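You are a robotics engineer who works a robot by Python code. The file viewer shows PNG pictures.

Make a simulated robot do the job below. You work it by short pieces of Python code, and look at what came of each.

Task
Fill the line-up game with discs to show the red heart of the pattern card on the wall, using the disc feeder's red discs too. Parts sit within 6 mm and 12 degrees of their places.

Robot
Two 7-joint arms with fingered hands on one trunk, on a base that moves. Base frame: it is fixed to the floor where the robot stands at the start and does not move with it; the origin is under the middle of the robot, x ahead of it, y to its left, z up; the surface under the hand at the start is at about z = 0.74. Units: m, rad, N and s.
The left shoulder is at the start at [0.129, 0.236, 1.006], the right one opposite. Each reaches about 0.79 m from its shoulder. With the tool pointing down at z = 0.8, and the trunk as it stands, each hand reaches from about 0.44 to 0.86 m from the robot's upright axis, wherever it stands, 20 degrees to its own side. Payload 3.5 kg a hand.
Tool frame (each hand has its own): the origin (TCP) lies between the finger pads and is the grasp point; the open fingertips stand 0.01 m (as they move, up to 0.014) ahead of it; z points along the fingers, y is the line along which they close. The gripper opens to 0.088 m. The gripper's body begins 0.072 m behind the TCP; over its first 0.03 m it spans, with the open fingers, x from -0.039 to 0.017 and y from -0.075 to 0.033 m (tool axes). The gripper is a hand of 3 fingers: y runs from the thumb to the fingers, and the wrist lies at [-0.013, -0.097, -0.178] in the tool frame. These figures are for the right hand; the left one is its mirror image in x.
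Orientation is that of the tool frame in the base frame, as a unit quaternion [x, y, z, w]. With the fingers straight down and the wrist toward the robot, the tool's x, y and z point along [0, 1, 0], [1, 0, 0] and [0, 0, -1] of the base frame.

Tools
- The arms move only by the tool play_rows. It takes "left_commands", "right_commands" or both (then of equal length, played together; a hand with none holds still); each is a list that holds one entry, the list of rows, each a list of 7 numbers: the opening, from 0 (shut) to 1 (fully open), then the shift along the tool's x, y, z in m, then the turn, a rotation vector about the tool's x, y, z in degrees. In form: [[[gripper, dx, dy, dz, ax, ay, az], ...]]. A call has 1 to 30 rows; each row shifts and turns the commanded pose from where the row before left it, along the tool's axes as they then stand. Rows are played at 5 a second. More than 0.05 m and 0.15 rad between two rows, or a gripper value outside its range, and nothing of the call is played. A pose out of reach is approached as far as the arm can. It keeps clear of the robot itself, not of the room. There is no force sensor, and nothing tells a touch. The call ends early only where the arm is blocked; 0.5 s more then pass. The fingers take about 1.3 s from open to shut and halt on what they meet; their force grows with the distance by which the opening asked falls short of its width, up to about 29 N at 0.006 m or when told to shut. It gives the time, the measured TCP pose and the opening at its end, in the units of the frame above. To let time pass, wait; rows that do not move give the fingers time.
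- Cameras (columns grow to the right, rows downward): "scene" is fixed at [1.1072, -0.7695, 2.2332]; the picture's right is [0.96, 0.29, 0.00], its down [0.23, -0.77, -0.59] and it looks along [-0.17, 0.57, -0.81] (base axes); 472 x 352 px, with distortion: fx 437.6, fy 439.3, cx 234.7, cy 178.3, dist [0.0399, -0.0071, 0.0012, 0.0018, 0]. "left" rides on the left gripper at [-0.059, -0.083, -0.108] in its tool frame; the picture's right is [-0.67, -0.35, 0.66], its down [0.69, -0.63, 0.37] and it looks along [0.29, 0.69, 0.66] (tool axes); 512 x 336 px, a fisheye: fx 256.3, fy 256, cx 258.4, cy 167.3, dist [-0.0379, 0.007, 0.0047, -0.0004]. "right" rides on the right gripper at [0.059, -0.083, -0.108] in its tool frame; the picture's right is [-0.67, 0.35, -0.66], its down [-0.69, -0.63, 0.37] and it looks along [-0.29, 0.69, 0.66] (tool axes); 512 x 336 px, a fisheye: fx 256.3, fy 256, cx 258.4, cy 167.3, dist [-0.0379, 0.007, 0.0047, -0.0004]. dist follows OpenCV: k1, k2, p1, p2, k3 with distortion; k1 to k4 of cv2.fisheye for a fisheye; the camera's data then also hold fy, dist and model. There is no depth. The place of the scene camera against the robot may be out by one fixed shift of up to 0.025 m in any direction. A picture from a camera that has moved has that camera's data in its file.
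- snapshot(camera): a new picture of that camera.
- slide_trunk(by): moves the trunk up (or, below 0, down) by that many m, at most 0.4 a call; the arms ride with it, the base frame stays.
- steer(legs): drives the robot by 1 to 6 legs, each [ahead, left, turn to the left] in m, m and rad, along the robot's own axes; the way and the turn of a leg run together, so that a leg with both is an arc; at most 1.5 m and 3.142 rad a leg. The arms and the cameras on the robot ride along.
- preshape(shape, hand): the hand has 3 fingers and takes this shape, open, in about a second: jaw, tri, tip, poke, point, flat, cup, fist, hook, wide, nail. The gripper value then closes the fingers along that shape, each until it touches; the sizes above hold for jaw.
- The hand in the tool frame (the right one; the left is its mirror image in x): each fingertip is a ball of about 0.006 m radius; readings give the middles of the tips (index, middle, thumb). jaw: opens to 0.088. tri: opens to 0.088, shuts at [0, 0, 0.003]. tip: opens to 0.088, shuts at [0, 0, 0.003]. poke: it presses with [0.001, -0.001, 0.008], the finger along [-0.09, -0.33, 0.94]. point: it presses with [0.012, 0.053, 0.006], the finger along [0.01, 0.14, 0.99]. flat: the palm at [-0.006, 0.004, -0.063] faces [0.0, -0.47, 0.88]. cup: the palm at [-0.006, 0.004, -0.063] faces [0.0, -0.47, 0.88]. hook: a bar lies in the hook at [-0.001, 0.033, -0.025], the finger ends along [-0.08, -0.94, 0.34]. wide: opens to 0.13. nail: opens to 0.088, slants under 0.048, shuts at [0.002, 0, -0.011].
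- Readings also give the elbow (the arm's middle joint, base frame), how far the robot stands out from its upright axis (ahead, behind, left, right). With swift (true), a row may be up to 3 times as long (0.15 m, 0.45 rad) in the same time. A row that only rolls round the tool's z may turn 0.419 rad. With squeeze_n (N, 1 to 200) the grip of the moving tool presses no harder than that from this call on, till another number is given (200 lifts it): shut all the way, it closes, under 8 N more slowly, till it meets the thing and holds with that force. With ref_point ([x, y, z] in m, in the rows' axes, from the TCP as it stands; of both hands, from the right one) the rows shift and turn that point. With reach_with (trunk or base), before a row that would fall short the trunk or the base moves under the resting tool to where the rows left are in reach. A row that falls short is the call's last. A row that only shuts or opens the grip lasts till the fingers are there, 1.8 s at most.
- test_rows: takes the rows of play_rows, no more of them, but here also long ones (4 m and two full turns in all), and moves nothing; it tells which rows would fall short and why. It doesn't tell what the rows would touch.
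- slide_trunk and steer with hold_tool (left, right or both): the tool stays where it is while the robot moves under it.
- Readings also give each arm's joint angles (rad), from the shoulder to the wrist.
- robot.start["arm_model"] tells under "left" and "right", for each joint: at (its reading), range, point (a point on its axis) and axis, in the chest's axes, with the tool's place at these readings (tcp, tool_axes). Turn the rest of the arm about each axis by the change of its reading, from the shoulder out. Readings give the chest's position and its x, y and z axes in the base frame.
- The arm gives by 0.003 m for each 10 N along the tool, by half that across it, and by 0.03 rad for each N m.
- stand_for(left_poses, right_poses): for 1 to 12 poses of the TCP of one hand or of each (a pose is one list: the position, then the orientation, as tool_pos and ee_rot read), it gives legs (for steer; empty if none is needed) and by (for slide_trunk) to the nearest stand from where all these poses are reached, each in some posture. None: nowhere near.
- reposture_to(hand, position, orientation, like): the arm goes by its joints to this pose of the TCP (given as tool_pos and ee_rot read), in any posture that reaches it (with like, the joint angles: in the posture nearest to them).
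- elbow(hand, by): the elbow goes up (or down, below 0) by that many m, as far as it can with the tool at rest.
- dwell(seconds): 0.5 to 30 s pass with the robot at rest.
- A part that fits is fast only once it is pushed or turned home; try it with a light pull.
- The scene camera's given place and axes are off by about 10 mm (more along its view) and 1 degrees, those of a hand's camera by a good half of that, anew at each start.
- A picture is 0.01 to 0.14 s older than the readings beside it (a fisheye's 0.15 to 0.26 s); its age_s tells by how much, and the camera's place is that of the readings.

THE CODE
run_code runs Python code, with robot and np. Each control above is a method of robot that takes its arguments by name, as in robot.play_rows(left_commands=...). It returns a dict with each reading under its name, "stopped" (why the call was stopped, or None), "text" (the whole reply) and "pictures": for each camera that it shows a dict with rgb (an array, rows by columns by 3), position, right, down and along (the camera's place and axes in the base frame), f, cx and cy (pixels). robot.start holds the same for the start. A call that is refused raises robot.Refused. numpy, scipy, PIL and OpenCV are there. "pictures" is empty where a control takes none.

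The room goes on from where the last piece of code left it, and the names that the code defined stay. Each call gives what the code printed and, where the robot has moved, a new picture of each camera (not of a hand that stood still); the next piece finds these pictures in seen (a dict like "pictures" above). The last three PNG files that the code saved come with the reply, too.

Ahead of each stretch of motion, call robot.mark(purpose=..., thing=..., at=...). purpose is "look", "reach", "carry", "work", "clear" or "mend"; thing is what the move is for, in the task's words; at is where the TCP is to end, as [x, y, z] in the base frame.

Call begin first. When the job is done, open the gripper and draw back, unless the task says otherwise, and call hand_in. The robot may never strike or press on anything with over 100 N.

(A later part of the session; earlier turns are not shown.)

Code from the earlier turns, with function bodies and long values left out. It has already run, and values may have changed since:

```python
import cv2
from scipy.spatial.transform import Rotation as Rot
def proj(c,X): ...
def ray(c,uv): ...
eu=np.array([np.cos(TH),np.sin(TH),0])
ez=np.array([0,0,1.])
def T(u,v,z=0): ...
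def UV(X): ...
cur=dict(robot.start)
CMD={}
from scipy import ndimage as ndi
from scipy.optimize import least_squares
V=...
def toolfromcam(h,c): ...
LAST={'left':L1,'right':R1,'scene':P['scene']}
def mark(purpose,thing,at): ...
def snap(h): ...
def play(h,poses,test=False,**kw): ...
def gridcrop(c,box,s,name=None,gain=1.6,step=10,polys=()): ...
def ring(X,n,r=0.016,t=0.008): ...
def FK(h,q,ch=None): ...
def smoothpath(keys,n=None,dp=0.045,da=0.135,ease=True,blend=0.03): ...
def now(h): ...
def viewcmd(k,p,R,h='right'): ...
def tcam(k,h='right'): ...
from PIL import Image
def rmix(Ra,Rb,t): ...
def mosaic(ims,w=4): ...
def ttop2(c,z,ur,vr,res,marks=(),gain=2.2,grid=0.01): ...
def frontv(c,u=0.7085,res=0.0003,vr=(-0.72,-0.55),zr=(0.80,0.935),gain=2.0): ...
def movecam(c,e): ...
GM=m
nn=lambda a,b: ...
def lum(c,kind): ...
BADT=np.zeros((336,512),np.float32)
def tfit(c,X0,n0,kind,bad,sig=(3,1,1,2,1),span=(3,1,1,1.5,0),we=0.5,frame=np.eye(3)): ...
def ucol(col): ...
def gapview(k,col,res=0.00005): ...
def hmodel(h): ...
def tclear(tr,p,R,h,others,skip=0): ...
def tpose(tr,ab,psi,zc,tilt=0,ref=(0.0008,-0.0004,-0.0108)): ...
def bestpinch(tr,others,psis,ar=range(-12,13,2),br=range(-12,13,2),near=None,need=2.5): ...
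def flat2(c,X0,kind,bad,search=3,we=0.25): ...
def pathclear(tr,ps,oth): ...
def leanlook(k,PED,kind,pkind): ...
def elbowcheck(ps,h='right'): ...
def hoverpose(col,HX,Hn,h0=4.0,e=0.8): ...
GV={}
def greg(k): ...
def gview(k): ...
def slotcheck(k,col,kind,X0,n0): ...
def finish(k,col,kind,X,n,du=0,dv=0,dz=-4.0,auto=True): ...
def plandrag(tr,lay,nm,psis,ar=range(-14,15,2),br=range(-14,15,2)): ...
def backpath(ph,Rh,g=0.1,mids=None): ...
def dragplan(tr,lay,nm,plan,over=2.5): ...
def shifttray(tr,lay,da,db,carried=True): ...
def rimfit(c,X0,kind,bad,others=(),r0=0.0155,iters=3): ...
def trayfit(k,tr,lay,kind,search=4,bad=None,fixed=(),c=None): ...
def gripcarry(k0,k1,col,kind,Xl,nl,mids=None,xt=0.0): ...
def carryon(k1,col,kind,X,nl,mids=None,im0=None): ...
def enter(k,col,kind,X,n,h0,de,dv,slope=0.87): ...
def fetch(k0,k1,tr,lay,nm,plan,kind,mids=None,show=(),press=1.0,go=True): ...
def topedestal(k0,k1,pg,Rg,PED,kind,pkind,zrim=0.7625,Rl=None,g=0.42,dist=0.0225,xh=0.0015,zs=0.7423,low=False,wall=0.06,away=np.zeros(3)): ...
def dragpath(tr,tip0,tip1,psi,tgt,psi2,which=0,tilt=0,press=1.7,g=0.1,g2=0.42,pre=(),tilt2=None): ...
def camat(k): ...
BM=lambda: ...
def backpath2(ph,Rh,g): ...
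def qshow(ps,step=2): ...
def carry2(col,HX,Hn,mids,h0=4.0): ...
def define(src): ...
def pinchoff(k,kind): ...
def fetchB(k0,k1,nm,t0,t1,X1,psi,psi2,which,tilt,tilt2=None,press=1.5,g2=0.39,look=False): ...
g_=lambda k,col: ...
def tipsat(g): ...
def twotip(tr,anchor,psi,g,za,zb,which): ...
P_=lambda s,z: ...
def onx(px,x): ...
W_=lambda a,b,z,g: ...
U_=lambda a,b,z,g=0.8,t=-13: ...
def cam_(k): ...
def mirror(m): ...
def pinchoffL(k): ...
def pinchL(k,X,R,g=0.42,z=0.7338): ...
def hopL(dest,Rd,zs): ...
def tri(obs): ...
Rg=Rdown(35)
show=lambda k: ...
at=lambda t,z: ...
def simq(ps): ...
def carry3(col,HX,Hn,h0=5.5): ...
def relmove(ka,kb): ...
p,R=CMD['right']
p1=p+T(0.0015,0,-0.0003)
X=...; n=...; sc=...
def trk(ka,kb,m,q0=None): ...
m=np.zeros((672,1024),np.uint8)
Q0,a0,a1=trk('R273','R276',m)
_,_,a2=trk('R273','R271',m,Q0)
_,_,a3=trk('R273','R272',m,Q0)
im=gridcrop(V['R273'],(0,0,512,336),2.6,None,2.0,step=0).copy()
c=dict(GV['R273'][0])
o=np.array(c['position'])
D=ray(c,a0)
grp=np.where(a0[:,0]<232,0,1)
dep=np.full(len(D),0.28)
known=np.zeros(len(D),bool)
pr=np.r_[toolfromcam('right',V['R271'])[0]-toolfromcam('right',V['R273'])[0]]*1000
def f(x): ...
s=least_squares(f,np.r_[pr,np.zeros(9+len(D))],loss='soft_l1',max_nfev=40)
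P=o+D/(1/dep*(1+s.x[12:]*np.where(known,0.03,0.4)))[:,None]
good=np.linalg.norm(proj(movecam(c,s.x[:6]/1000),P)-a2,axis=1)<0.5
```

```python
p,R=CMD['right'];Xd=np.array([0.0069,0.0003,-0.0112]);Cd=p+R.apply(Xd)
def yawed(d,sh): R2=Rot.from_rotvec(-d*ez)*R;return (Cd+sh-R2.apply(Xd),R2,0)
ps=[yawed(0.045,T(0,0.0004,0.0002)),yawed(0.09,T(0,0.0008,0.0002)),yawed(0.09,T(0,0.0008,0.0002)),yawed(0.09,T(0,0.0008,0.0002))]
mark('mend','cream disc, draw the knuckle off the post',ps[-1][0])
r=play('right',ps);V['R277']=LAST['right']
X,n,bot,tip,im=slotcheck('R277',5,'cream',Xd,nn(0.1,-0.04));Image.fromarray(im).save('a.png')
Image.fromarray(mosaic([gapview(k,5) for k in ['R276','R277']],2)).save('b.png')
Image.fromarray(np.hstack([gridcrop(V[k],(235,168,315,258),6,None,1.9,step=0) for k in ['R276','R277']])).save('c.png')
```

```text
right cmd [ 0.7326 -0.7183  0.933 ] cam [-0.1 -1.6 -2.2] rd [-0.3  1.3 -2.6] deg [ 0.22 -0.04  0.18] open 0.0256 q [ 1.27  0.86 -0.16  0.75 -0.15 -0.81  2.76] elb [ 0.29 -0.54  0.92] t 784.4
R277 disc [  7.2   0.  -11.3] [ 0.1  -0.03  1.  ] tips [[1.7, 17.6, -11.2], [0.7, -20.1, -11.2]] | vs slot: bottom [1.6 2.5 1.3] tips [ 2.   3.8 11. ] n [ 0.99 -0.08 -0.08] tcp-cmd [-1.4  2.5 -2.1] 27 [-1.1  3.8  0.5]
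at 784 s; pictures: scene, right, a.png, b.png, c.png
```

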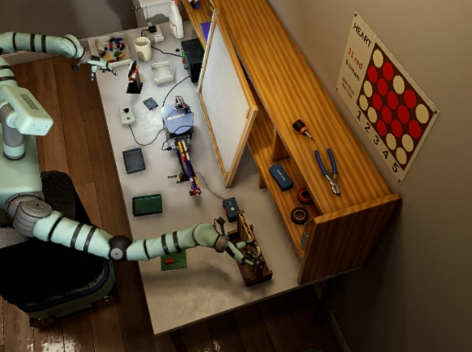

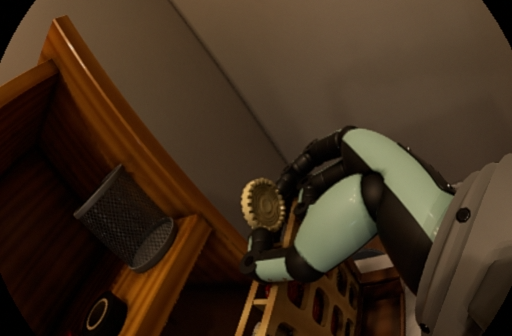

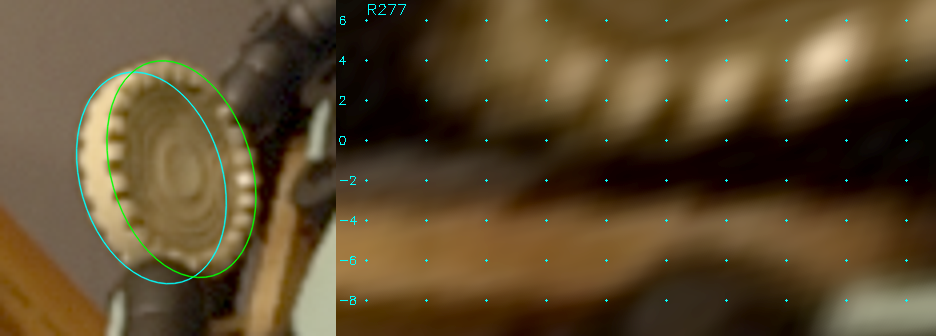

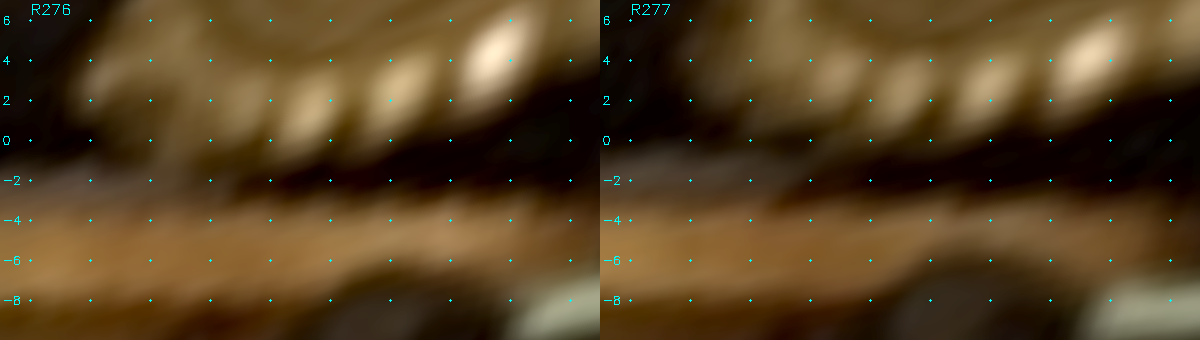

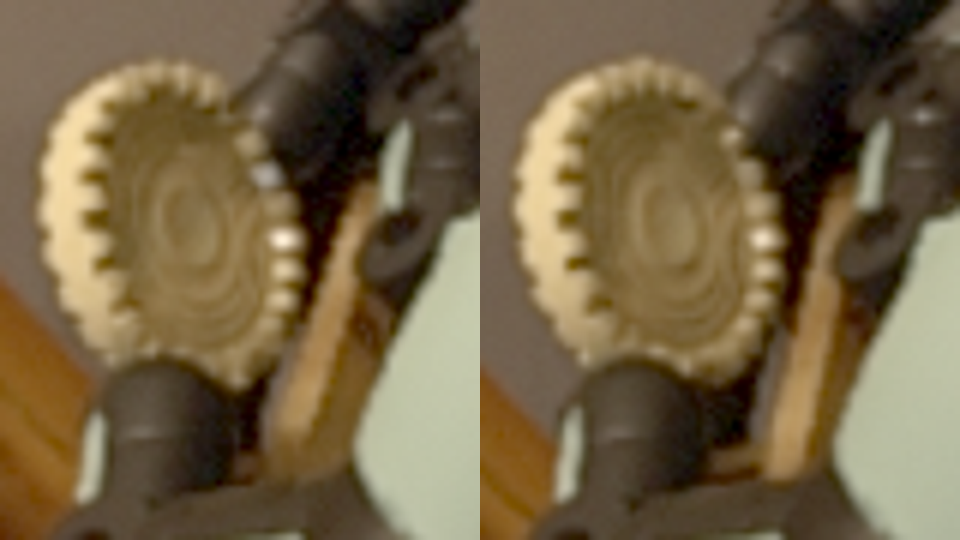

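```python
c0=dict(GV['R273'][0]);c0['piv']=GV['R273'][1]
def planefit(kb,cb,ref='R273',c0=c0,show=None):
    """photometric fit of the board's top and front planes; cb: first guess of the camera of kb"""
    G=lambda k:cv2.GaussianBlur(np.log(V[k]['rgb'].astype(np.float32).mean(2)+8),(0,0),0.7)
    A,B=G(ref),G(kb);yy,xx=np.mgrid[286:333,215:352];q=np.c_[xx.ravel(),yy.ravel()].astype(float);d=ray(c0,q);o=np.array(c0['position'])
    t=(GM['zt']-o[2])/d[:,2];Pt=o+t[:,None]*d;ut=Pt@eu;top=(ut>0.7095)&(ut<0.7285)
    t2=(0.7106-o@eu)/(d@eu);Pf=o+t2[:,None]*d;fr=(~top)&(ut<0.7095)&(t2>0)&(Pf[:,2]>0.80)
    P=np.where(top[:,None],Pt,Pf)[top|fr];a=A[yy.ravel(),xx.ravel()][top|fr]
    cb=dict(cb);cb['piv']=GV[kb][1]
    def f(x):
        w=proj(movecam(cb,x[:6]/1000),P);ok=(w[:,1]>285)&(w[:,1]<334);v=ndi.map_coordinates(B,w[:,::-1].T,order=1,mode='nearest')
        return np.r_[(v*(1+x[7])+x[6]-a)*ok/0.08/4,x[3:6]/3,x[:3]/4]
    s=least_squares(f,np.zeros(8),loss='soft_l1',f_scale=0.3,diff_step=None,x_scale=1.0);cc=movecam(cb,s.x[:6]/1000);Rr=Rot.from_rotvec(s.x[3:6]/1000)
    return cc,GV[kb][1]+s.x[:3]/1000,Rr*GV[kb][2],s.cost
ref=GV['R273'][1]+GV['R273'][2].apply([0.0069-0.0156,0.0003,-0.0112+0.0016])
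for kb,xx_ in [('R272',0.0026),('R274',0.0061),('R275',0.0071),('R276',0.0069),('R277',0.0072)]:
    cc,pp,RR,cost=planefit(kb,GV[kb][0]);b=pp+RR.apply([xx_-0.0156,0.0003,-0.0112+0.0016]);print(kb,'disc bottom vs R273',np.round(UV(b-ref)*1000,2),'tcp',np.round(UV(pp-GV['R273'][1])*1000,2),np.round(UV((RR*GV['R273'][2].inv()).as_rotvec())*1000,1),round(cost,1))
V['R278']=snap('right');greg('R278');cc,pp,RR,cost=planefit('R278',GV['R278'][0]);b=pp+RR.apply([0.0072-0.0156,0.0003,-0.0112+0.0016]);print('R278',np.round(UV(b-ref)*1000,2),round(cost,1))
Image.fromarray(mosaic([gapview(k,5) for k in ['R277','R278']],2)).save('b.png')
Image.fromarray(np.hstack([gridcrop(V[k],(215,168,365,336),4,None,1.9,step=0) for k in ['R273','R278']])).save('c.png')
```

```text
R272 disc bottom vs R273 [-0.14  0.71  1.26] tcp [0.57 0.74 5.52] [-0.7 -2.   2.3] 158.5
R274 disc bottom vs R273 [-0.07 -0.39  0.76] tcp [ 0.06 -0.39  1.56] [ 1.  -0.7  0.3] 127.0
R275 disc bottom vs R273 [ 0.23 -0.47  2.14] tcp [ 0.2  -0.48  1.95] [ 1.  -0.3 -0.1] 161.2
R276 disc bottom vs R273 [0.96 0.44 1.47] tcp [0.95 0.44 1.49] [ 0.6 -1.4  0.4] 180.2
R277 disc bottom vs R273 [2.19 0.83 1.64] tcp [ 2.09 -0.17  1.35] [  5.5  -1.  -88.7] 306.2
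R278 [1.87 0.23 1.76] 304.4
at 787 s; pictures: b.png, c.png
```

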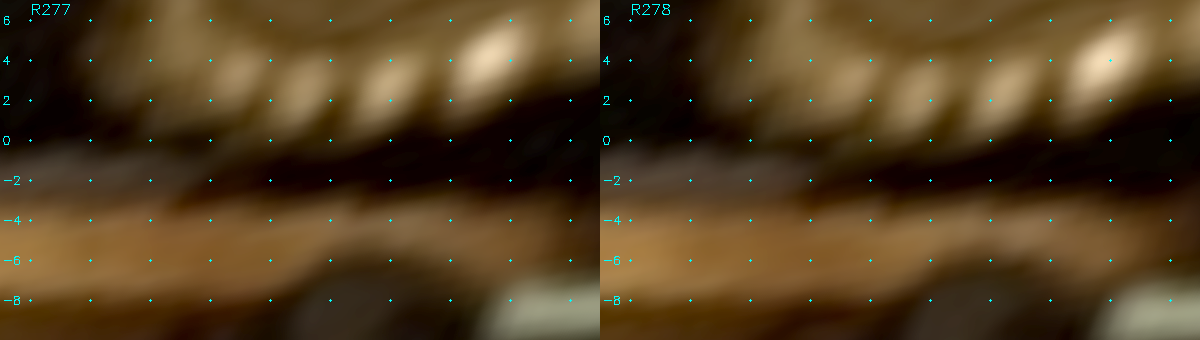

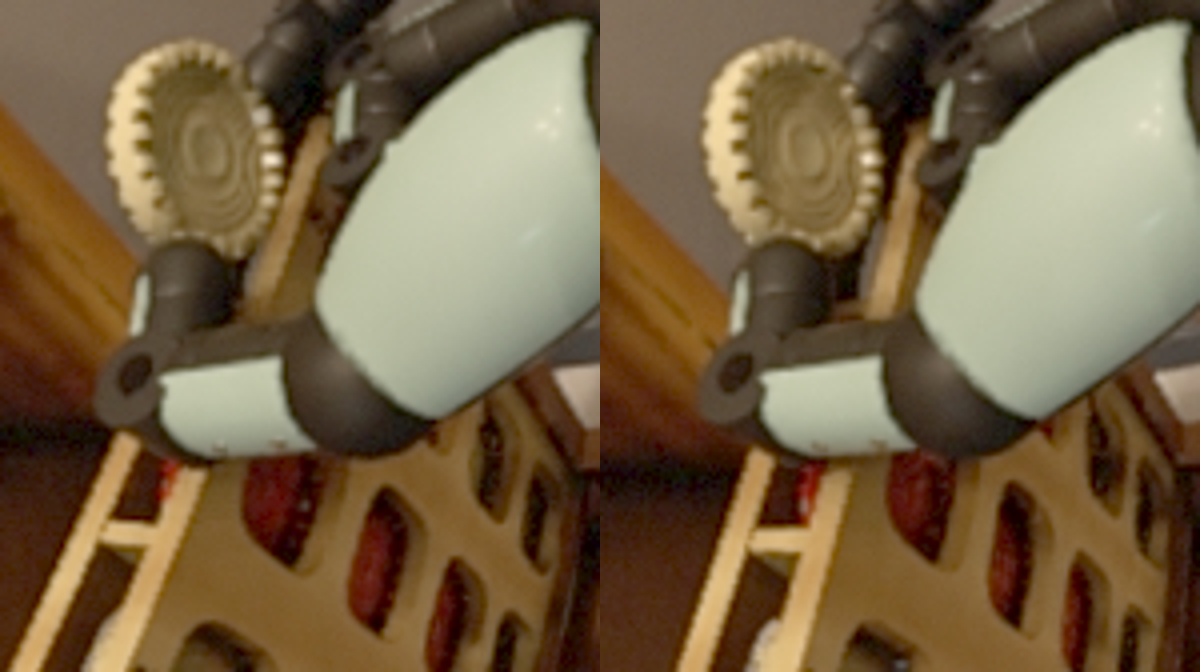

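```python
p,R=CMD['right'];p1=p+T(-0.0001,0,-0.0037);mark('carry','cream disc into column 5',p1)
r=play('right',[(0.5*(p+p1),R,0),(p1,R,0),(p1,R,0)]);V['R279']=LAST['right']
X,n,bot,tip,im=slotcheck('R279',5,'cream',np.array([0.0072,0,-0.0113]),nn(0.1,-0.03));Image.fromarray(im).save('a.png')
cc,pp,RR,cost=planefit('R279',GV['R279'][0]);b=pp+RR.apply([X[0]-0.0156,0.0003,-0.0112+0.0016]);print('R279',np.round(UV(b-ref)*1000,2),round(cost,1))
Image.fromarray(mosaic([gapview(k,5) for k in ['R278','R279']],2)).save('b.png')
Image.fromarray(np.hstack([gridcrop(V[k],(235,168,315,258),6,None,1.9,step=0) for k in ['R278','R279']])).save('c.png')
```

```text
right cmd [ 0.7325 -0.7183  0.9293] cam [-0.8  0.4 -1.2] rd [-0.3  1.6  0.2] deg [ 0.23 -0.21  0.12] open 0.0256 q [ 1.26  0.85 -0.16  0.74 -0.16 -0.81  2.77] elb [ 0.28 -0.54  0.92] t 788.4
R279 disc [  7.9   0.  -11.3] [ 0.14 -0.02  0.99] tips [[1.7, 17.6, -11.2], [0.7, -20.1, -11.2]] | vs slot: bottom [ 1.3  2.2 -0.4] tips [0.8 3.6 8.7] n [ 1.   -0.09 -0.03] tcp-cmd [-2.5  2.3 -0.7] 27 [-1.8  2.4  0.1]
R279 [ 1.22  0.62 -0.02] 235.8
at 788 s; pictures: scene, right, a.png, b.png, c.png
```

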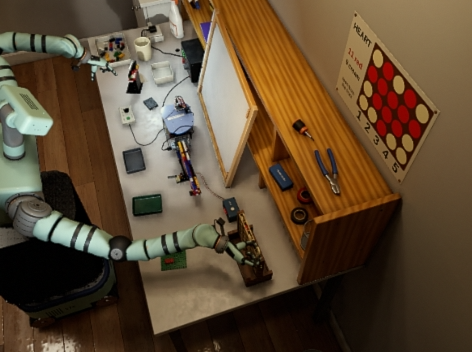

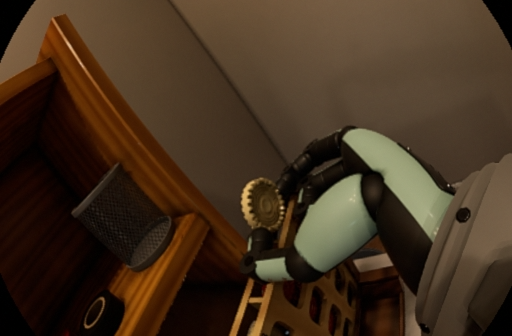

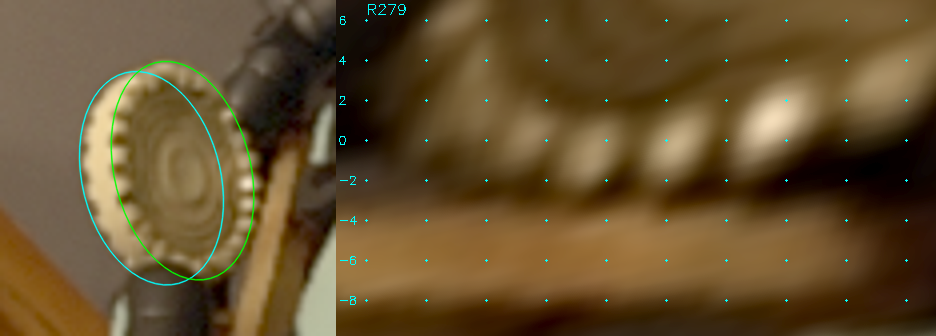

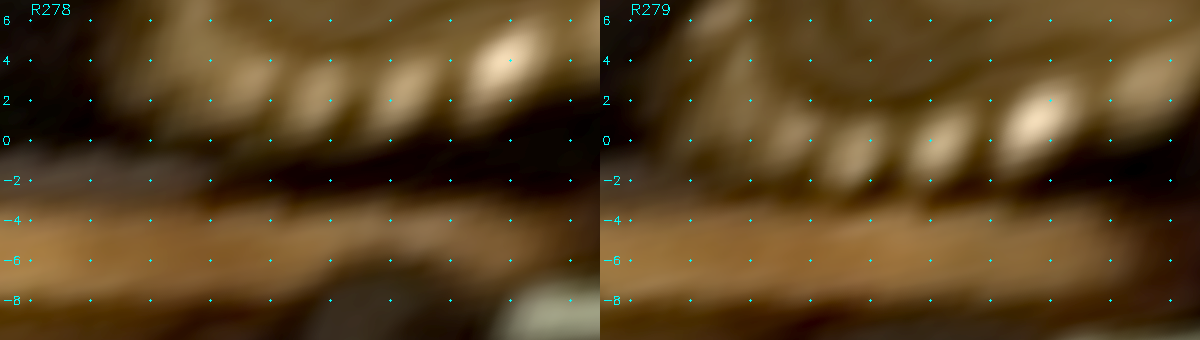

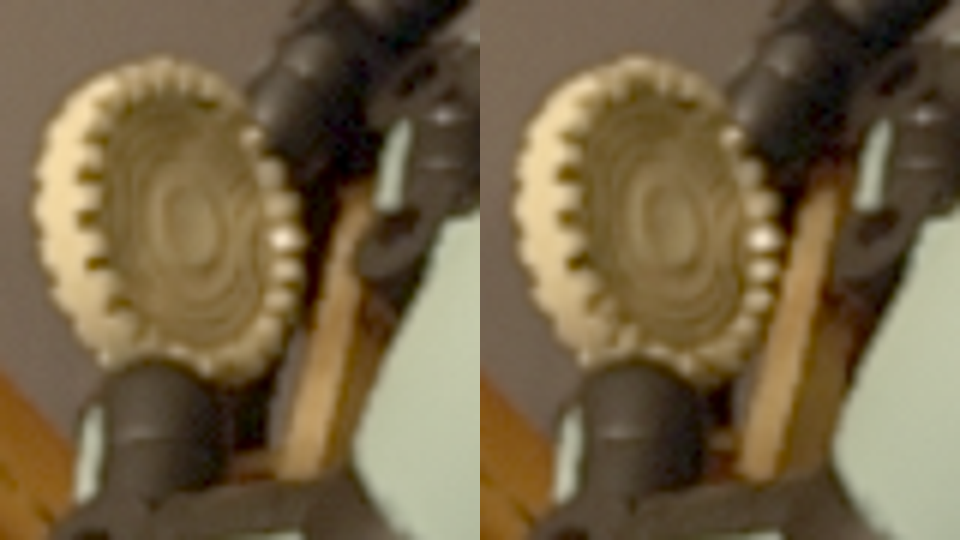

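```python
def flow(ka,kb,pts,win=21):
    g=lambda k:cv2.GaussianBlur(np.clip(255*(cv2.resize(V[k]['rgb'],None,fx=3,fy=3,interpolation=cv2.INTER_CUBIC).mean(2)/255.)**(1/1.8),0,255).astype(np.uint8),(0,0),1.2)
    q0=((np.array(pts,np.float32)+.5)*3-.5).reshape(-1,1,2);q1,st,er=cv2.calcOpticalFlowPyrLK(g(ka),g(kb),q0,None,winSize=(win*2+1,win*2+1),maxLevel=2);return np.round((q1-q0)[:,0]/3,2).tolist()
pts=[(248,197),(252,214),(262,183),(266,206),(280,210),(262,236),(283,181),(301,204),(246,263),(352,195)]
print(['discL','discL2','discTop','discC','discBot','thumbtip','index','middle','thumbjoint','palm'])
for a,b in [('R277','R278'),('R278','R279'),('R271','R272'),('R276','R277')]: print(a,b,flow(a,b,pts,17))
cc8,p8,R8,_=planefit('R278',GV['R278'][0]);c8=dict(cc8);c8['piv']=p8
cc,pp,RR,cost=planefit('R279',GV['R279'][0],ref='R278',c0=c8);print('game: R278->R279',np.round(UV(pp-p8)*1000,2),np.round(UV((RR*R8.inv()).as_rotvec())*1000,1),cost)
# against the shelf
Ps=P[(grp==0)&good];qa=proj(c8,Ps);Qa=((qa+.5)*2-.5).astype(np.float32).reshape(-1,1,2);_,aa,bb=trk('R278','R279',None,Qa)
ss=least_squares(lambda x:np.r_[((proj(movecam(c8,x/1000),Ps)-bb)/0.15).ravel(),x[3:]/2.5],np.zeros(6),loss='soft_l1');print('shelf',np.round(UV(ss.x[:3]),2),np.round(UV(ss.x[3:]),1))
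```

```text
['discL', 'discL2', 'discTop', 'discC', 'discBot', 'thumbtip', 'index', 'middle', 'thumbjoint', 'palm']
R277 R278 [[0.07000000029802322, -0.009999999776482582], [0.10999999940395355, -0.009999999776482582], [0.05999999865889549, 0.07000000029802322], [0.07999999821186066, 0.05999999865889549], [0.0, -0.009999999776482582], [0.3199999928474426, -0.009999999776482582], [0.10000000149011612, -0.019999999552965164], [0.029999999329447746, 0.019999999552965164], [0.1599999964237213, -0.10000000149011612], [0.3400000035762787, -0.25999999046325684]]
R278 R279 [[-0.20999999344348907, -0.1599999964237213], [-0.25, -0.07999999821186066], [-0.25999999046325684, -0.5], [-0.17000000178813934, -0.1599999964237213], [-0.009999999776482582, 0.07000000029802322], [-0.5099999904632568, 0.009999999776482582], [-0.15000000596046448, -0.009999999776482582], [-0.07000000029802322, 0.029999999329447746], [-0.3499999940395355, 0.07999999821186066], [-0.38999998569488525, 0.3100000023841858]]
R271 R272 [[-2.2300000190734863, 0.44999998807907104], [-1.850000023841858, -0.029999999329447746], [-2.5999999046325684, 0.10999999940395355], [-1.149999976158142, -5.599999904632568], [-0.3799999952316284, -1.5099999904632568], [0.4399999976158142, 0.7599999904632568], [-0.05999999865889549, 0.009999999776482582], [-0.33000001311302185, -0.6899999976158142], [0.4399999976158142, 0.49000000953674316], [-0.1899999976158142, 0.20999999344348907]]
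R276 R277 [[-0.7400000095367432, -0.1899999976158142], [-1.399999976158142, -0.029999999329447746], [0.3799999952316284, -0.07999999821186066], [-0.33000001311302185, -1.159999966621399], [-0.12999999523162842, -0.10000000149011612], [-1.159999966621399, 0.20999999344348907], [0.25999999046325684, 0.25], [-0.3700000047683716, -0.27000001072883606], [-0.23000000417232513, 0.05999999865889549], [-0.3199999928474426, 0.550000011920929]]
game: R278->R279 [-0.79  0.39 -2.39] [-0.7 -3.7 -0.7] 126.39979647127718
shelf [-0.05 -0.62 -3.01] [ 0.1 -0.3  4.3]
at 788 s; pictures: none, as the robot has not moved
```

```python
p,R=CMD['right'];p1=p+T(0.0004,0,-0.0016);mark('carry','cream disc into column 5',p1)
r=play('right',[(p1,R,0),(p1,R,0),(p1,R,0)]);V['R280']=LAST['right'];greg('R280')
print(np.round(flow('R279','R280',pts,17),2).tolist(),cur['right_fingertips'])
cc,pp,RR,cost=planefit('R280',GV['R280'][0],ref='R278',c0=c8);print('game: R278->R280',np.round(UV(pp-p8)*1000,2),np.round(UV((RR*R8.inv()).as_rotvec())*1000,1),cost)
_,aa,bb=trk('R278','R280',None,Qa)
ss=least_squares(lambda x:np.r_[((proj(movecam(c8,x/1000),Ps)-bb)/0.15).ravel(),x[3:]/2.5],np.zeros(6),loss='soft_l1');print('shelf',np.round(UV(ss.x[:3]),2),np.round(UV(ss.x[3:]),1))
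Image.fromarray(mosaic([gapview(k,5) for k in ['R279','R280']],2)).save('b.png')
Image.fromarray(np.hstack([gridcrop(V[k],(235,168,315,258),6,None,1.9,step=0) for k in ['R279','R280']])).save('c.png')
```

```text
right cmd [ 0.7329 -0.7183  0.9277] cam [-0.4  1.  -1.5] rd [-0.7  1.5  0.7] deg [0.12 0.02 0.12] open 0.0245 q [ 1.27  0.85 -0.16  0.73 -0.16 -0.8   2.77] elb [ 0.28 -0.54  0.91] t 789.7
[[0.43, -2.0], [1.0, -2.0], [-0.6, -0.68], [-0.48, -1.13], [-0.97, -0.92], [0.29, -1.11], [-0.78, -0.73], [-0.03, 0.17], [-0.7, -1.51], [0.55, -0.54]] [[0.0018, 0.0179, -0.0101], [-0.0075, -0.0016, -0.0455], [0.0018, -0.0202, -0.0119]]
game: R278->R280 [-0.88  0.71 -3.69] [-1.8  1.4 -1.1] 166.25083637988675
shelf [-0.59  0.09 -4.1 ] [-2.8  3.7  1.4]
at 790 s; pictures: scene, b.png, c.png
```

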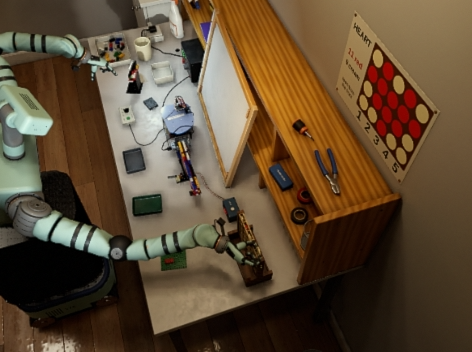

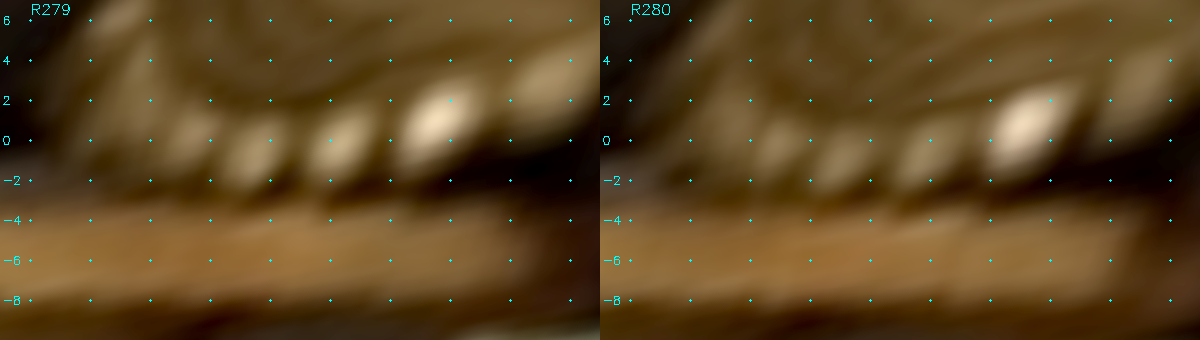

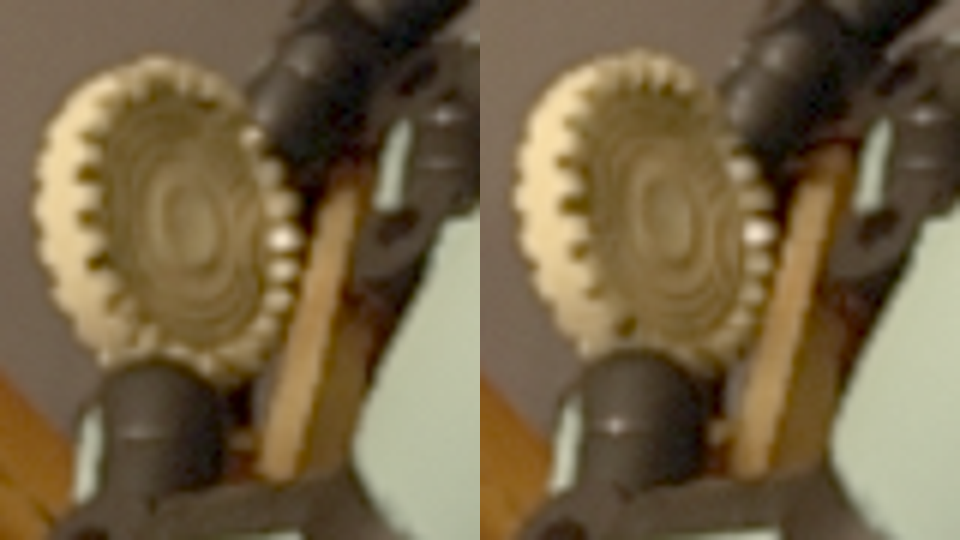

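```python
p,R=CMD['right'];Xd=np.array([0.0077,0.0003,-0.0112]);Cd=p+R.apply(Xd)
ps=[yawed(0.02,T(0.0,0,0.0024)),yawed(0.04,T(0.0022,0,0.0024)),yawed(0.04,T(0.0022,0,0.0024)),yawed(0.04,T(0.0022,0,0.0024))]
mark('mend','cream disc, line up with the slot',ps[-1][0])
r=play('right',ps);V['R281']=LAST['right'];greg('R281')
print(np.round(flow('R279','R281',pts,17),1).tolist(),cur['right_fingertips'])
cc,pp,RR,cost=planefit('R281',GV['R281'][0],ref='R278',c0=c8);print('game: R278->R281',np.round(UV(pp+RR.apply(Xd)-p8-R8.apply(Xd))*1000,2),np.round(UV((RR*R8.inv()).as_rotvec())*1000,1),cost)
def shelfmove(kb):
    R0=Rot.from_rotvec((CMD['right'][1]*R278.inv()).as_rotvec());x0=np.r_[0,0,0,R0.as_rotvec()*1000]
    g=lambda k:cv2.GaussianBlur(np.clip(255*(cv2.resize(V[k]['rgb'],None,fx=2,fy=2,interpolation=cv2.INTER_CUBIC).mean(2)/255.)**(1/1.8),0,255).astype(np.uint8),(0,0),1.0)
    Qb=((proj(movecam(c8,x0/1000),Ps)+.5)*2-.5).astype(np.float32).reshape(-1,1,2)
    q1,st,er=cv2.calcOpticalFlowPyrLK(g('R278'),g(kb),Qa,Qb,winSize=(27,27),maxLevel=1,flags=cv2.OPTFLOW_USE_INITIAL_FLOW);bb=(q1[:,0]+.5)/2-.5
    ss=least_squares(lambda x:np.r_[((proj(movecam(c8,x/1000),Ps)-bb)/0.15).ravel(),(x[3:]-x0[3:])/2.5],x0,loss='soft_l1');w=R8.apply(Xd)
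    print('shelf',np.round(UV(ss.x[:3]+1000*(Rot.from_rotvec(ss.x[3:]/1000).apply(w)-w)),2),np.round(UV(ss.x[3:]),1))
R278=R;shelfmove('R281')
Image.fromarray(mosaic([gapview(k,5) for k in ['R280','R281']],2)).save('b.png')
Image.fromarray(np.hstack([gridcrop(V[k],(235,168,315,258),6,None,1.9,step=0) for k in ['R279','R280','R281']])).save('c.png')
```

```text
right cmd [ 0.735  -0.7187  0.9301] cam [-0.9  0.9 -2.3] rd [-2.   2.3 -0. ] deg [0.11 0.2  0.24] open 0.0245 q [ 1.3   0.83 -0.16  0.7  -0.2  -0.84  2.8 ] elb [ 0.29 -0.53  0.92] t 790.8
[[-4.7, -0.2], [-3.1, -1.4], [-4.6, 1.0], [-0.6, 13.7], [0.3, -1.4], [-0.3, -1.2], [-1.1, -0.2], [0.8, -0.0], [-0.9, -1.2], [0.1, -0.2]] [[0.0018, 0.0179, -0.0101], [-0.0071, -0.0025, -0.0457], [0.0009, -0.0208, -0.0121]]
game: R278->R281 [ 1.13  1.   -2.24] [ -1.6   5.3 -38.7] 188.21323128408284
shelf [ 1.84 -1.38 -2.85] [ -2.3   5.4 -27.5]
at 791 s; pictures: scene, b.png, c.png
```

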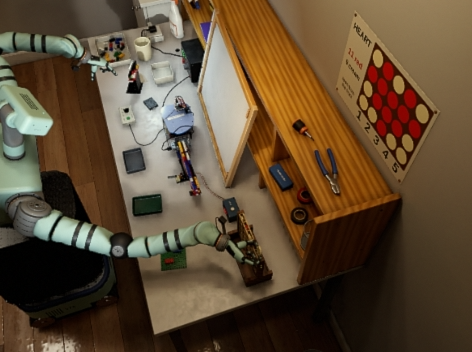

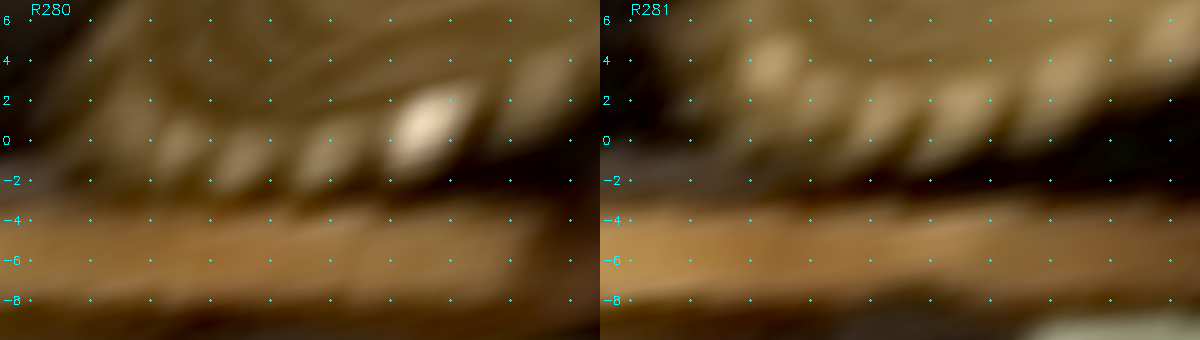

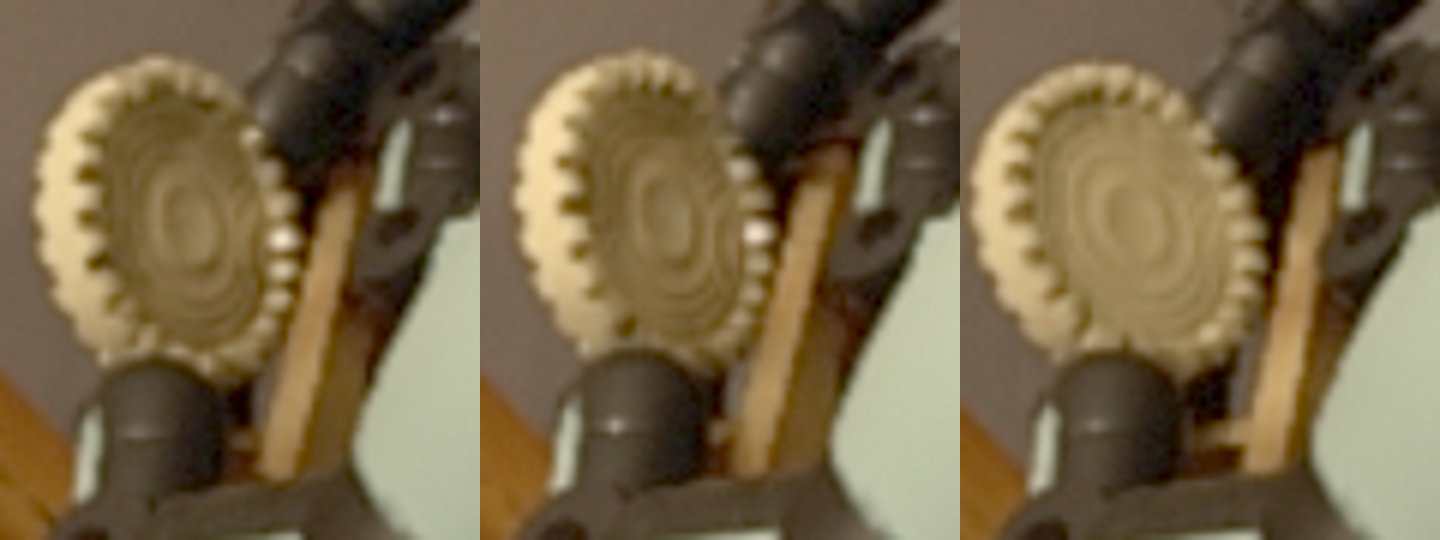

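```python
X,n,sc=tfit(tcam('R281'),np.array([0.008,0.0,-0.0105]),nn(-0.03,0.0),'cream',BADT,sig=(6,3,0.3,3,2),span=(1,1,0,2,0));print(np.round(X*1000,1),np.round(n,2),round(sc,3))
allk=[k for k in GV];print(allk)
def colof(k): return int(round(3-(UV(GV[k][1])[1]-GM['v0'])/GM['pv']))
sel=[k for k in allk if k[1:4].isdigit() and 190<=int(k[1:4])<=217]
ims=[]
for k in sel:
    im=np.clip(255*(gapview(k,colof(k),res=0.00008)/255.)**(1/1.3),0,255).astype(np.uint8).copy();q=UV(GV[k][1]);cv2.putText(im,'c%d u%.1f z%.1f'%(colof(k),q[0]*1000-719,q[2]*1000-923),(110,14),0,0.5,(0,255,255),1);ims.append(im)
Image.fromarray(mosaic(ims,4)).save('a.png')
```

```text
[  7.5   0.5 -10.5] [-0.05  0.02  1.  ] 0.449
['R136', 'R137', 'R138', 'R146', 'R147', 'R147f', 'R156', 'R157', 'R157f', 'R167', 'R168', 'R168f', 'R174', 'R175', 'R175f', 'R182', 'R183', 'R183f', 'R198', 'R199', 'R199f', 'R205', 'R206', 'R206f', 'R213', 'R214', 'R214f', 'R215', 'R216', 'R217', 'R226', 'R227', 'R227f', 'R237', 'R238', 'R238f', 'R244', 'R245', 'R245f', 'R253', 'R254', 'R254f', 'R259', 'R260', 'R260f', 'R271', 'R272', 'R273', 'R274', 'R275', 'R276', 'R277', 'R278', 'R279', 'R280', 'R281']
at 791 s; pictures: a.png
```

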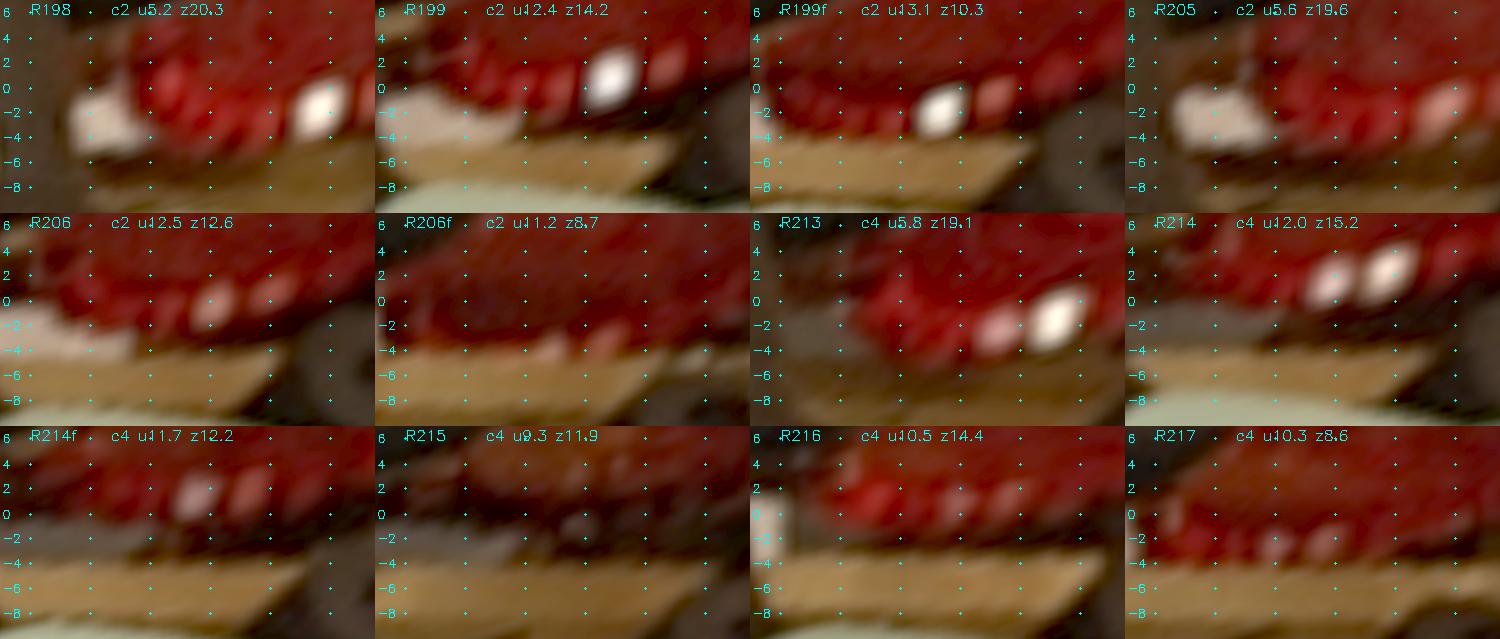

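```python
p,R=CMD['right'];Pb=np.array([-0.0083,0.0003,-0.0087]);Wb=p+R.apply(Pb);Xd=np.array([0.0077,0.0003,-0.011]);lat=R.apply([0,-1,0])
def stood(t):
    Rp=Rot.from_rotvec(-0.14*t*lat);R2=Rp*R;pp=Wb-R2.apply(Pb);Cc=pp+R2.apply(Xd);R3=Rot.from_rotvec(-0.035*t*eu)*R2
    return (Cc-R3.apply(Xd)+T(0.0001,0,-0.0003)*t,R3,0)
ps=[stood(0.33),stood(0.67),stood(1),stood(1),stood(1)];mark('mend','cream disc, stand it upright in the slot',ps[-1][0])
r=play('right',ps);V['R282']=LAST['right'];c_,p_,R_,N_,dx_=greg('R282')
X,n,sc=tfit(tcam('R282'),np.array([0.0077,0.0,-0.0110]),nn(-0.03,0.0),'cream',BADT,sig=(6,3,0.3,3,2),span=(1,1,0,2,0));print(np.round(X*1000,1),np.round(n,2),round(sc,3),'n',np.round(UV(R_.apply(n)),2),cur['right_fingertips'])
uc,vc=ucol(5);dn=np.cross(n,[0,1,0]);dn/=np.linalg.norm(dn);o_=np.array([uc,vc,GM['zt']]);print('bottom',np.round((UV(p_+R_.apply(X+0.0157*dn))-o_)*1000,1),'tips',[np.round((UV(p_+R_.apply(f))-o_)*1000,1) for f in np.array(cur['right_fingertips'])[[0,2]]],dx_)
print(np.round(flow('R281','R282',pts,17),1).tolist())
Image.fromarray(mosaic([gapview(k,5) for k in ['R281','R282']],2)).save('b.png')
Image.fromarray(np.hstack([gridcrop(V[k],(235,168,315,258),6,None,1.9,step=0) for k in ['R279','R281','R282']])).save('c.png')
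```

```text
right cmd [ 0.7341 -0.7188  0.9312] cam [ 0.5 -0.9 -1.5] rd [-0.7  0.5  0.2] deg [ 0.32  0.04 -0.03] open 0.0244 q [ 1.28  0.75  0.01  0.65 -0.64 -0.69  3.01] elb [ 0.3  -0.52  0.9 ] t 792.0
[  8.3   0.8 -11. ] [ 0.07 -0.01  1.  ] 0.459 n [ 0.99 -0.15  0.04] [[0.0008, 0.0186, -0.0098], [-0.0071, -0.0022, -0.0462], [0.0017, -0.0194, -0.0111]]
bottom [2.5 0.7 0.7] tips [array([  0.1, -16.7,   9.3]), array([ 4.8, 21. ,  9.1])] [-2.8  3.2  0.4]
[[3.4, -1.9], [1.3, -1.0], [4.3, -1.6], [28.4, -76.5], [-2.1, 1.1], [-1.3, -0.2], [-0.2, 0.8], [-0.3, -0.1], [-0.3, -0.6], [-2.1, 0.2]]
at 792 s; pictures: scene, right, b.png, c.png
```

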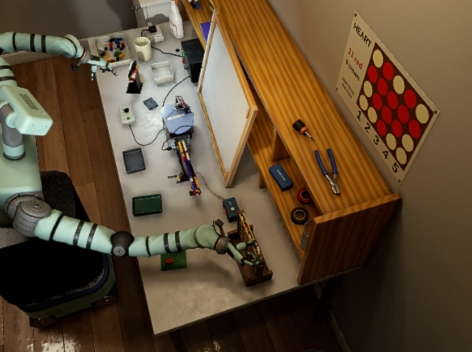

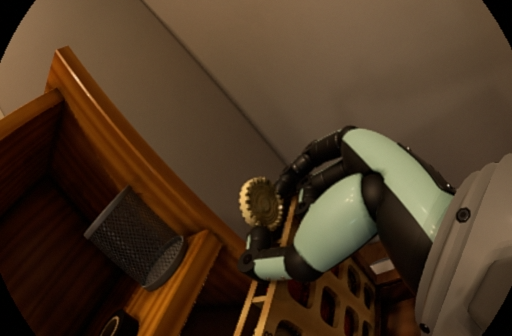

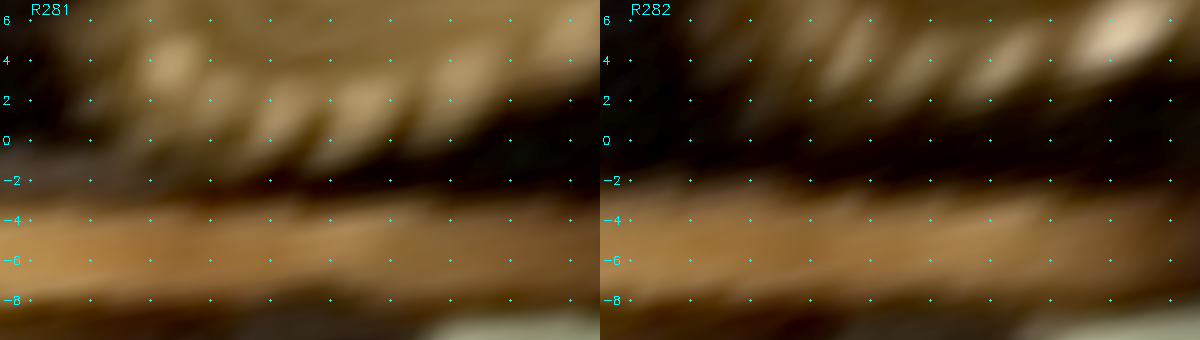

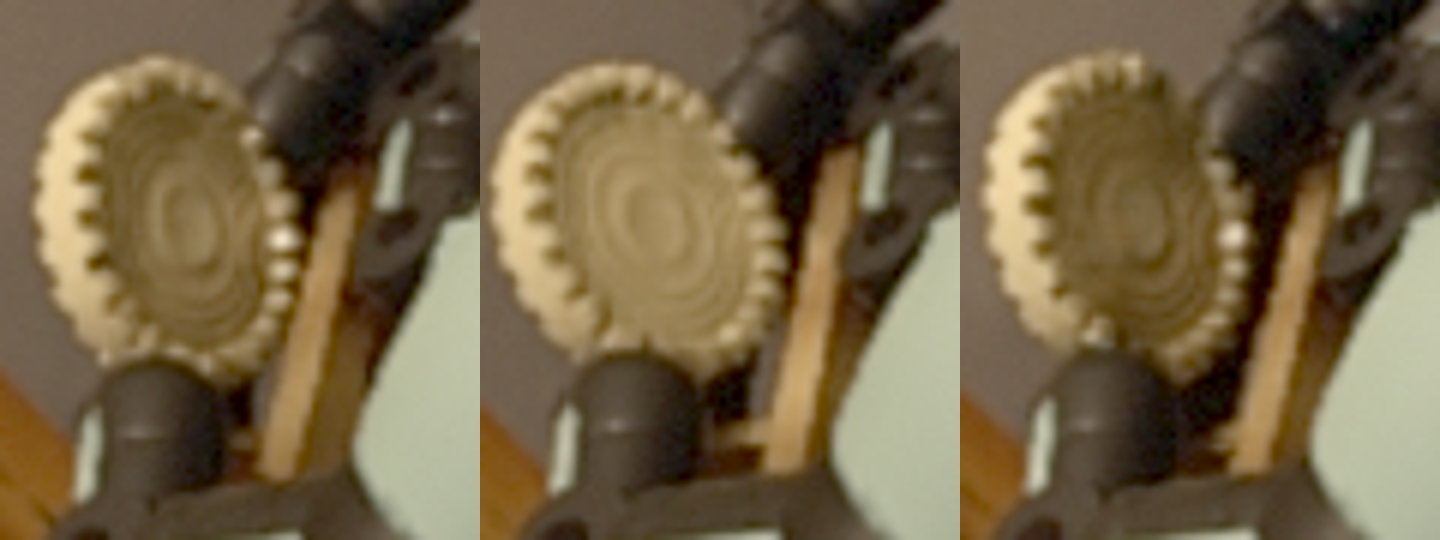

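```python
p0,R0,_=now('right');qa=np.array(cur['right_joint angles']);qb=np.array([0.88,1.55,-0.78,1.39,2.32,-0.91,-0.53]);qs=np.array([1.2,0.98,-0.28,0.89,0.07,-0.8,2.72])
Rq=lambda t:Rot.from_matrix(FK('right',qb+(qs-qb)*t,None)[1])
Cd=T(0.4957,-0.6077,0);pl=Cd-Rg.apply([0.0083,0.0,0]);pl[2]=0.7380;ph=pl+0.008*ez
keys=[(p0+T(-0.001,0,0.006),R0,0),(p0+T(-0.02,0,0.025),rmix(R0,Rq(1),0.6),0),(T(0.66,-0.712,0.96),Rq(0.92),0),(T(0.625,-0.695,0.93),Rq(0.78),0),(T(0.595,-0.67,0.885),Rq(0.6),0),(T(0.565,-0.65,0.84),Rq(0.4),0),(T(0.53,-0.63,0.795),Rq(0.2),0),(ph+0.016*ez,Rg,0),(ph,Rg,0)]
ps=[(p0+T(-0.0003,0,0.003),R0,0),keys[0]]+smoothpath(keys,blend=0.04,da=0.14)+[(ph,Rg,0)]
elbowcheck(ps);t=play('right',ps,test=True);print(len(ps),t[:100]);print(np.round(simq(ps)[::3,:7],2))
if t.startswith('every'):
    mark('mend','cream disc, back to the plate corner for a fresh grip',ph);r=play('right',ps,squeeze_n=4.5);V['R283']=LAST['right'];print(cur['right_fingertips'])
    X,n,sc=tfit(tcam('R283'),np.array([0.0083,0.0,-0.0112]),nn(0.05,0.0),'cream',BADT,sig=(6,3,0.3,3,2),span=(2,1,0,2,0));print(np.round(X*1000,1),np.round(n,2),round(sc,3))
    Image.fromarray(gridcrop(tcam('R283'),(190,150,310,270),6,None,1.9,step=0,polys=list(ring(X,n,r=0.0157,t=0.0062)))).save('a.png')
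    Image.fromarray(ttop2(viewcmd('R283',*CMD['right']),0.743,(0.37,0.56),(-0.66,-0.46),0.00025,gain=1.7)).save('b.png')
```

```text
arm axis to table 0.151 at row 3 [ 0.26 -0.55  0.88] end elbow [ 0.15 -0.64  0.89] miss 0.0006 joint room 0.02
25 every row is in reach
right fingertips at the last pose, as now bent (base frame): [[0.769, -0.19, 0
[[ 1.3   0.73  0.06  0.6  -0.73 -0.65  2.98]
 [ 1.1   0.79  0.18  1.06 -0.05 -0.85  2.35]
 [ 0.89  0.95  0.19  1.38  0.49 -1.14  1.96]
 [ 0.78  1.09  0.13  1.47  0.81 -1.21  1.65]
 [ 0.72  1.2   0.06  1.48  1.09 -1.21  1.28]
 [ 0.71  1.25 -0.01  1.44  1.37 -1.22  0.84]
 [ 0.68  1.25 -0.02  1.41  1.63 -1.29  0.38]
 [ 0.66  1.21 -0.    1.36  1.86 -1.41 -0.07]
 [ 0.65  1.16 -0.    1.31  1.93 -1.46 -0.27]]
right cmd [ 0.5005 -0.6145  0.746 ] cam [ 1.1 -1.5 -0.3] rd [0.7 0.3 0.3] deg [0.27 0.27 0.04] open 0.0211 q [ 0.64  1.17  0.01  1.33  1.94 -1.47 -0.26] elb [ 0.14 -0.64  0.89] t 801.2
[[0.0018, 0.0166, -0.0097], [-0.0073, -0.0028, -0.0451], [0.0008, -0.0188, -0.0118]]
[ 12.5  -1.4 -11.1] [ 0.06 -0.04  1.  ] 0.51
at 801 s; pictures: scene, right, a.png, b.png
```

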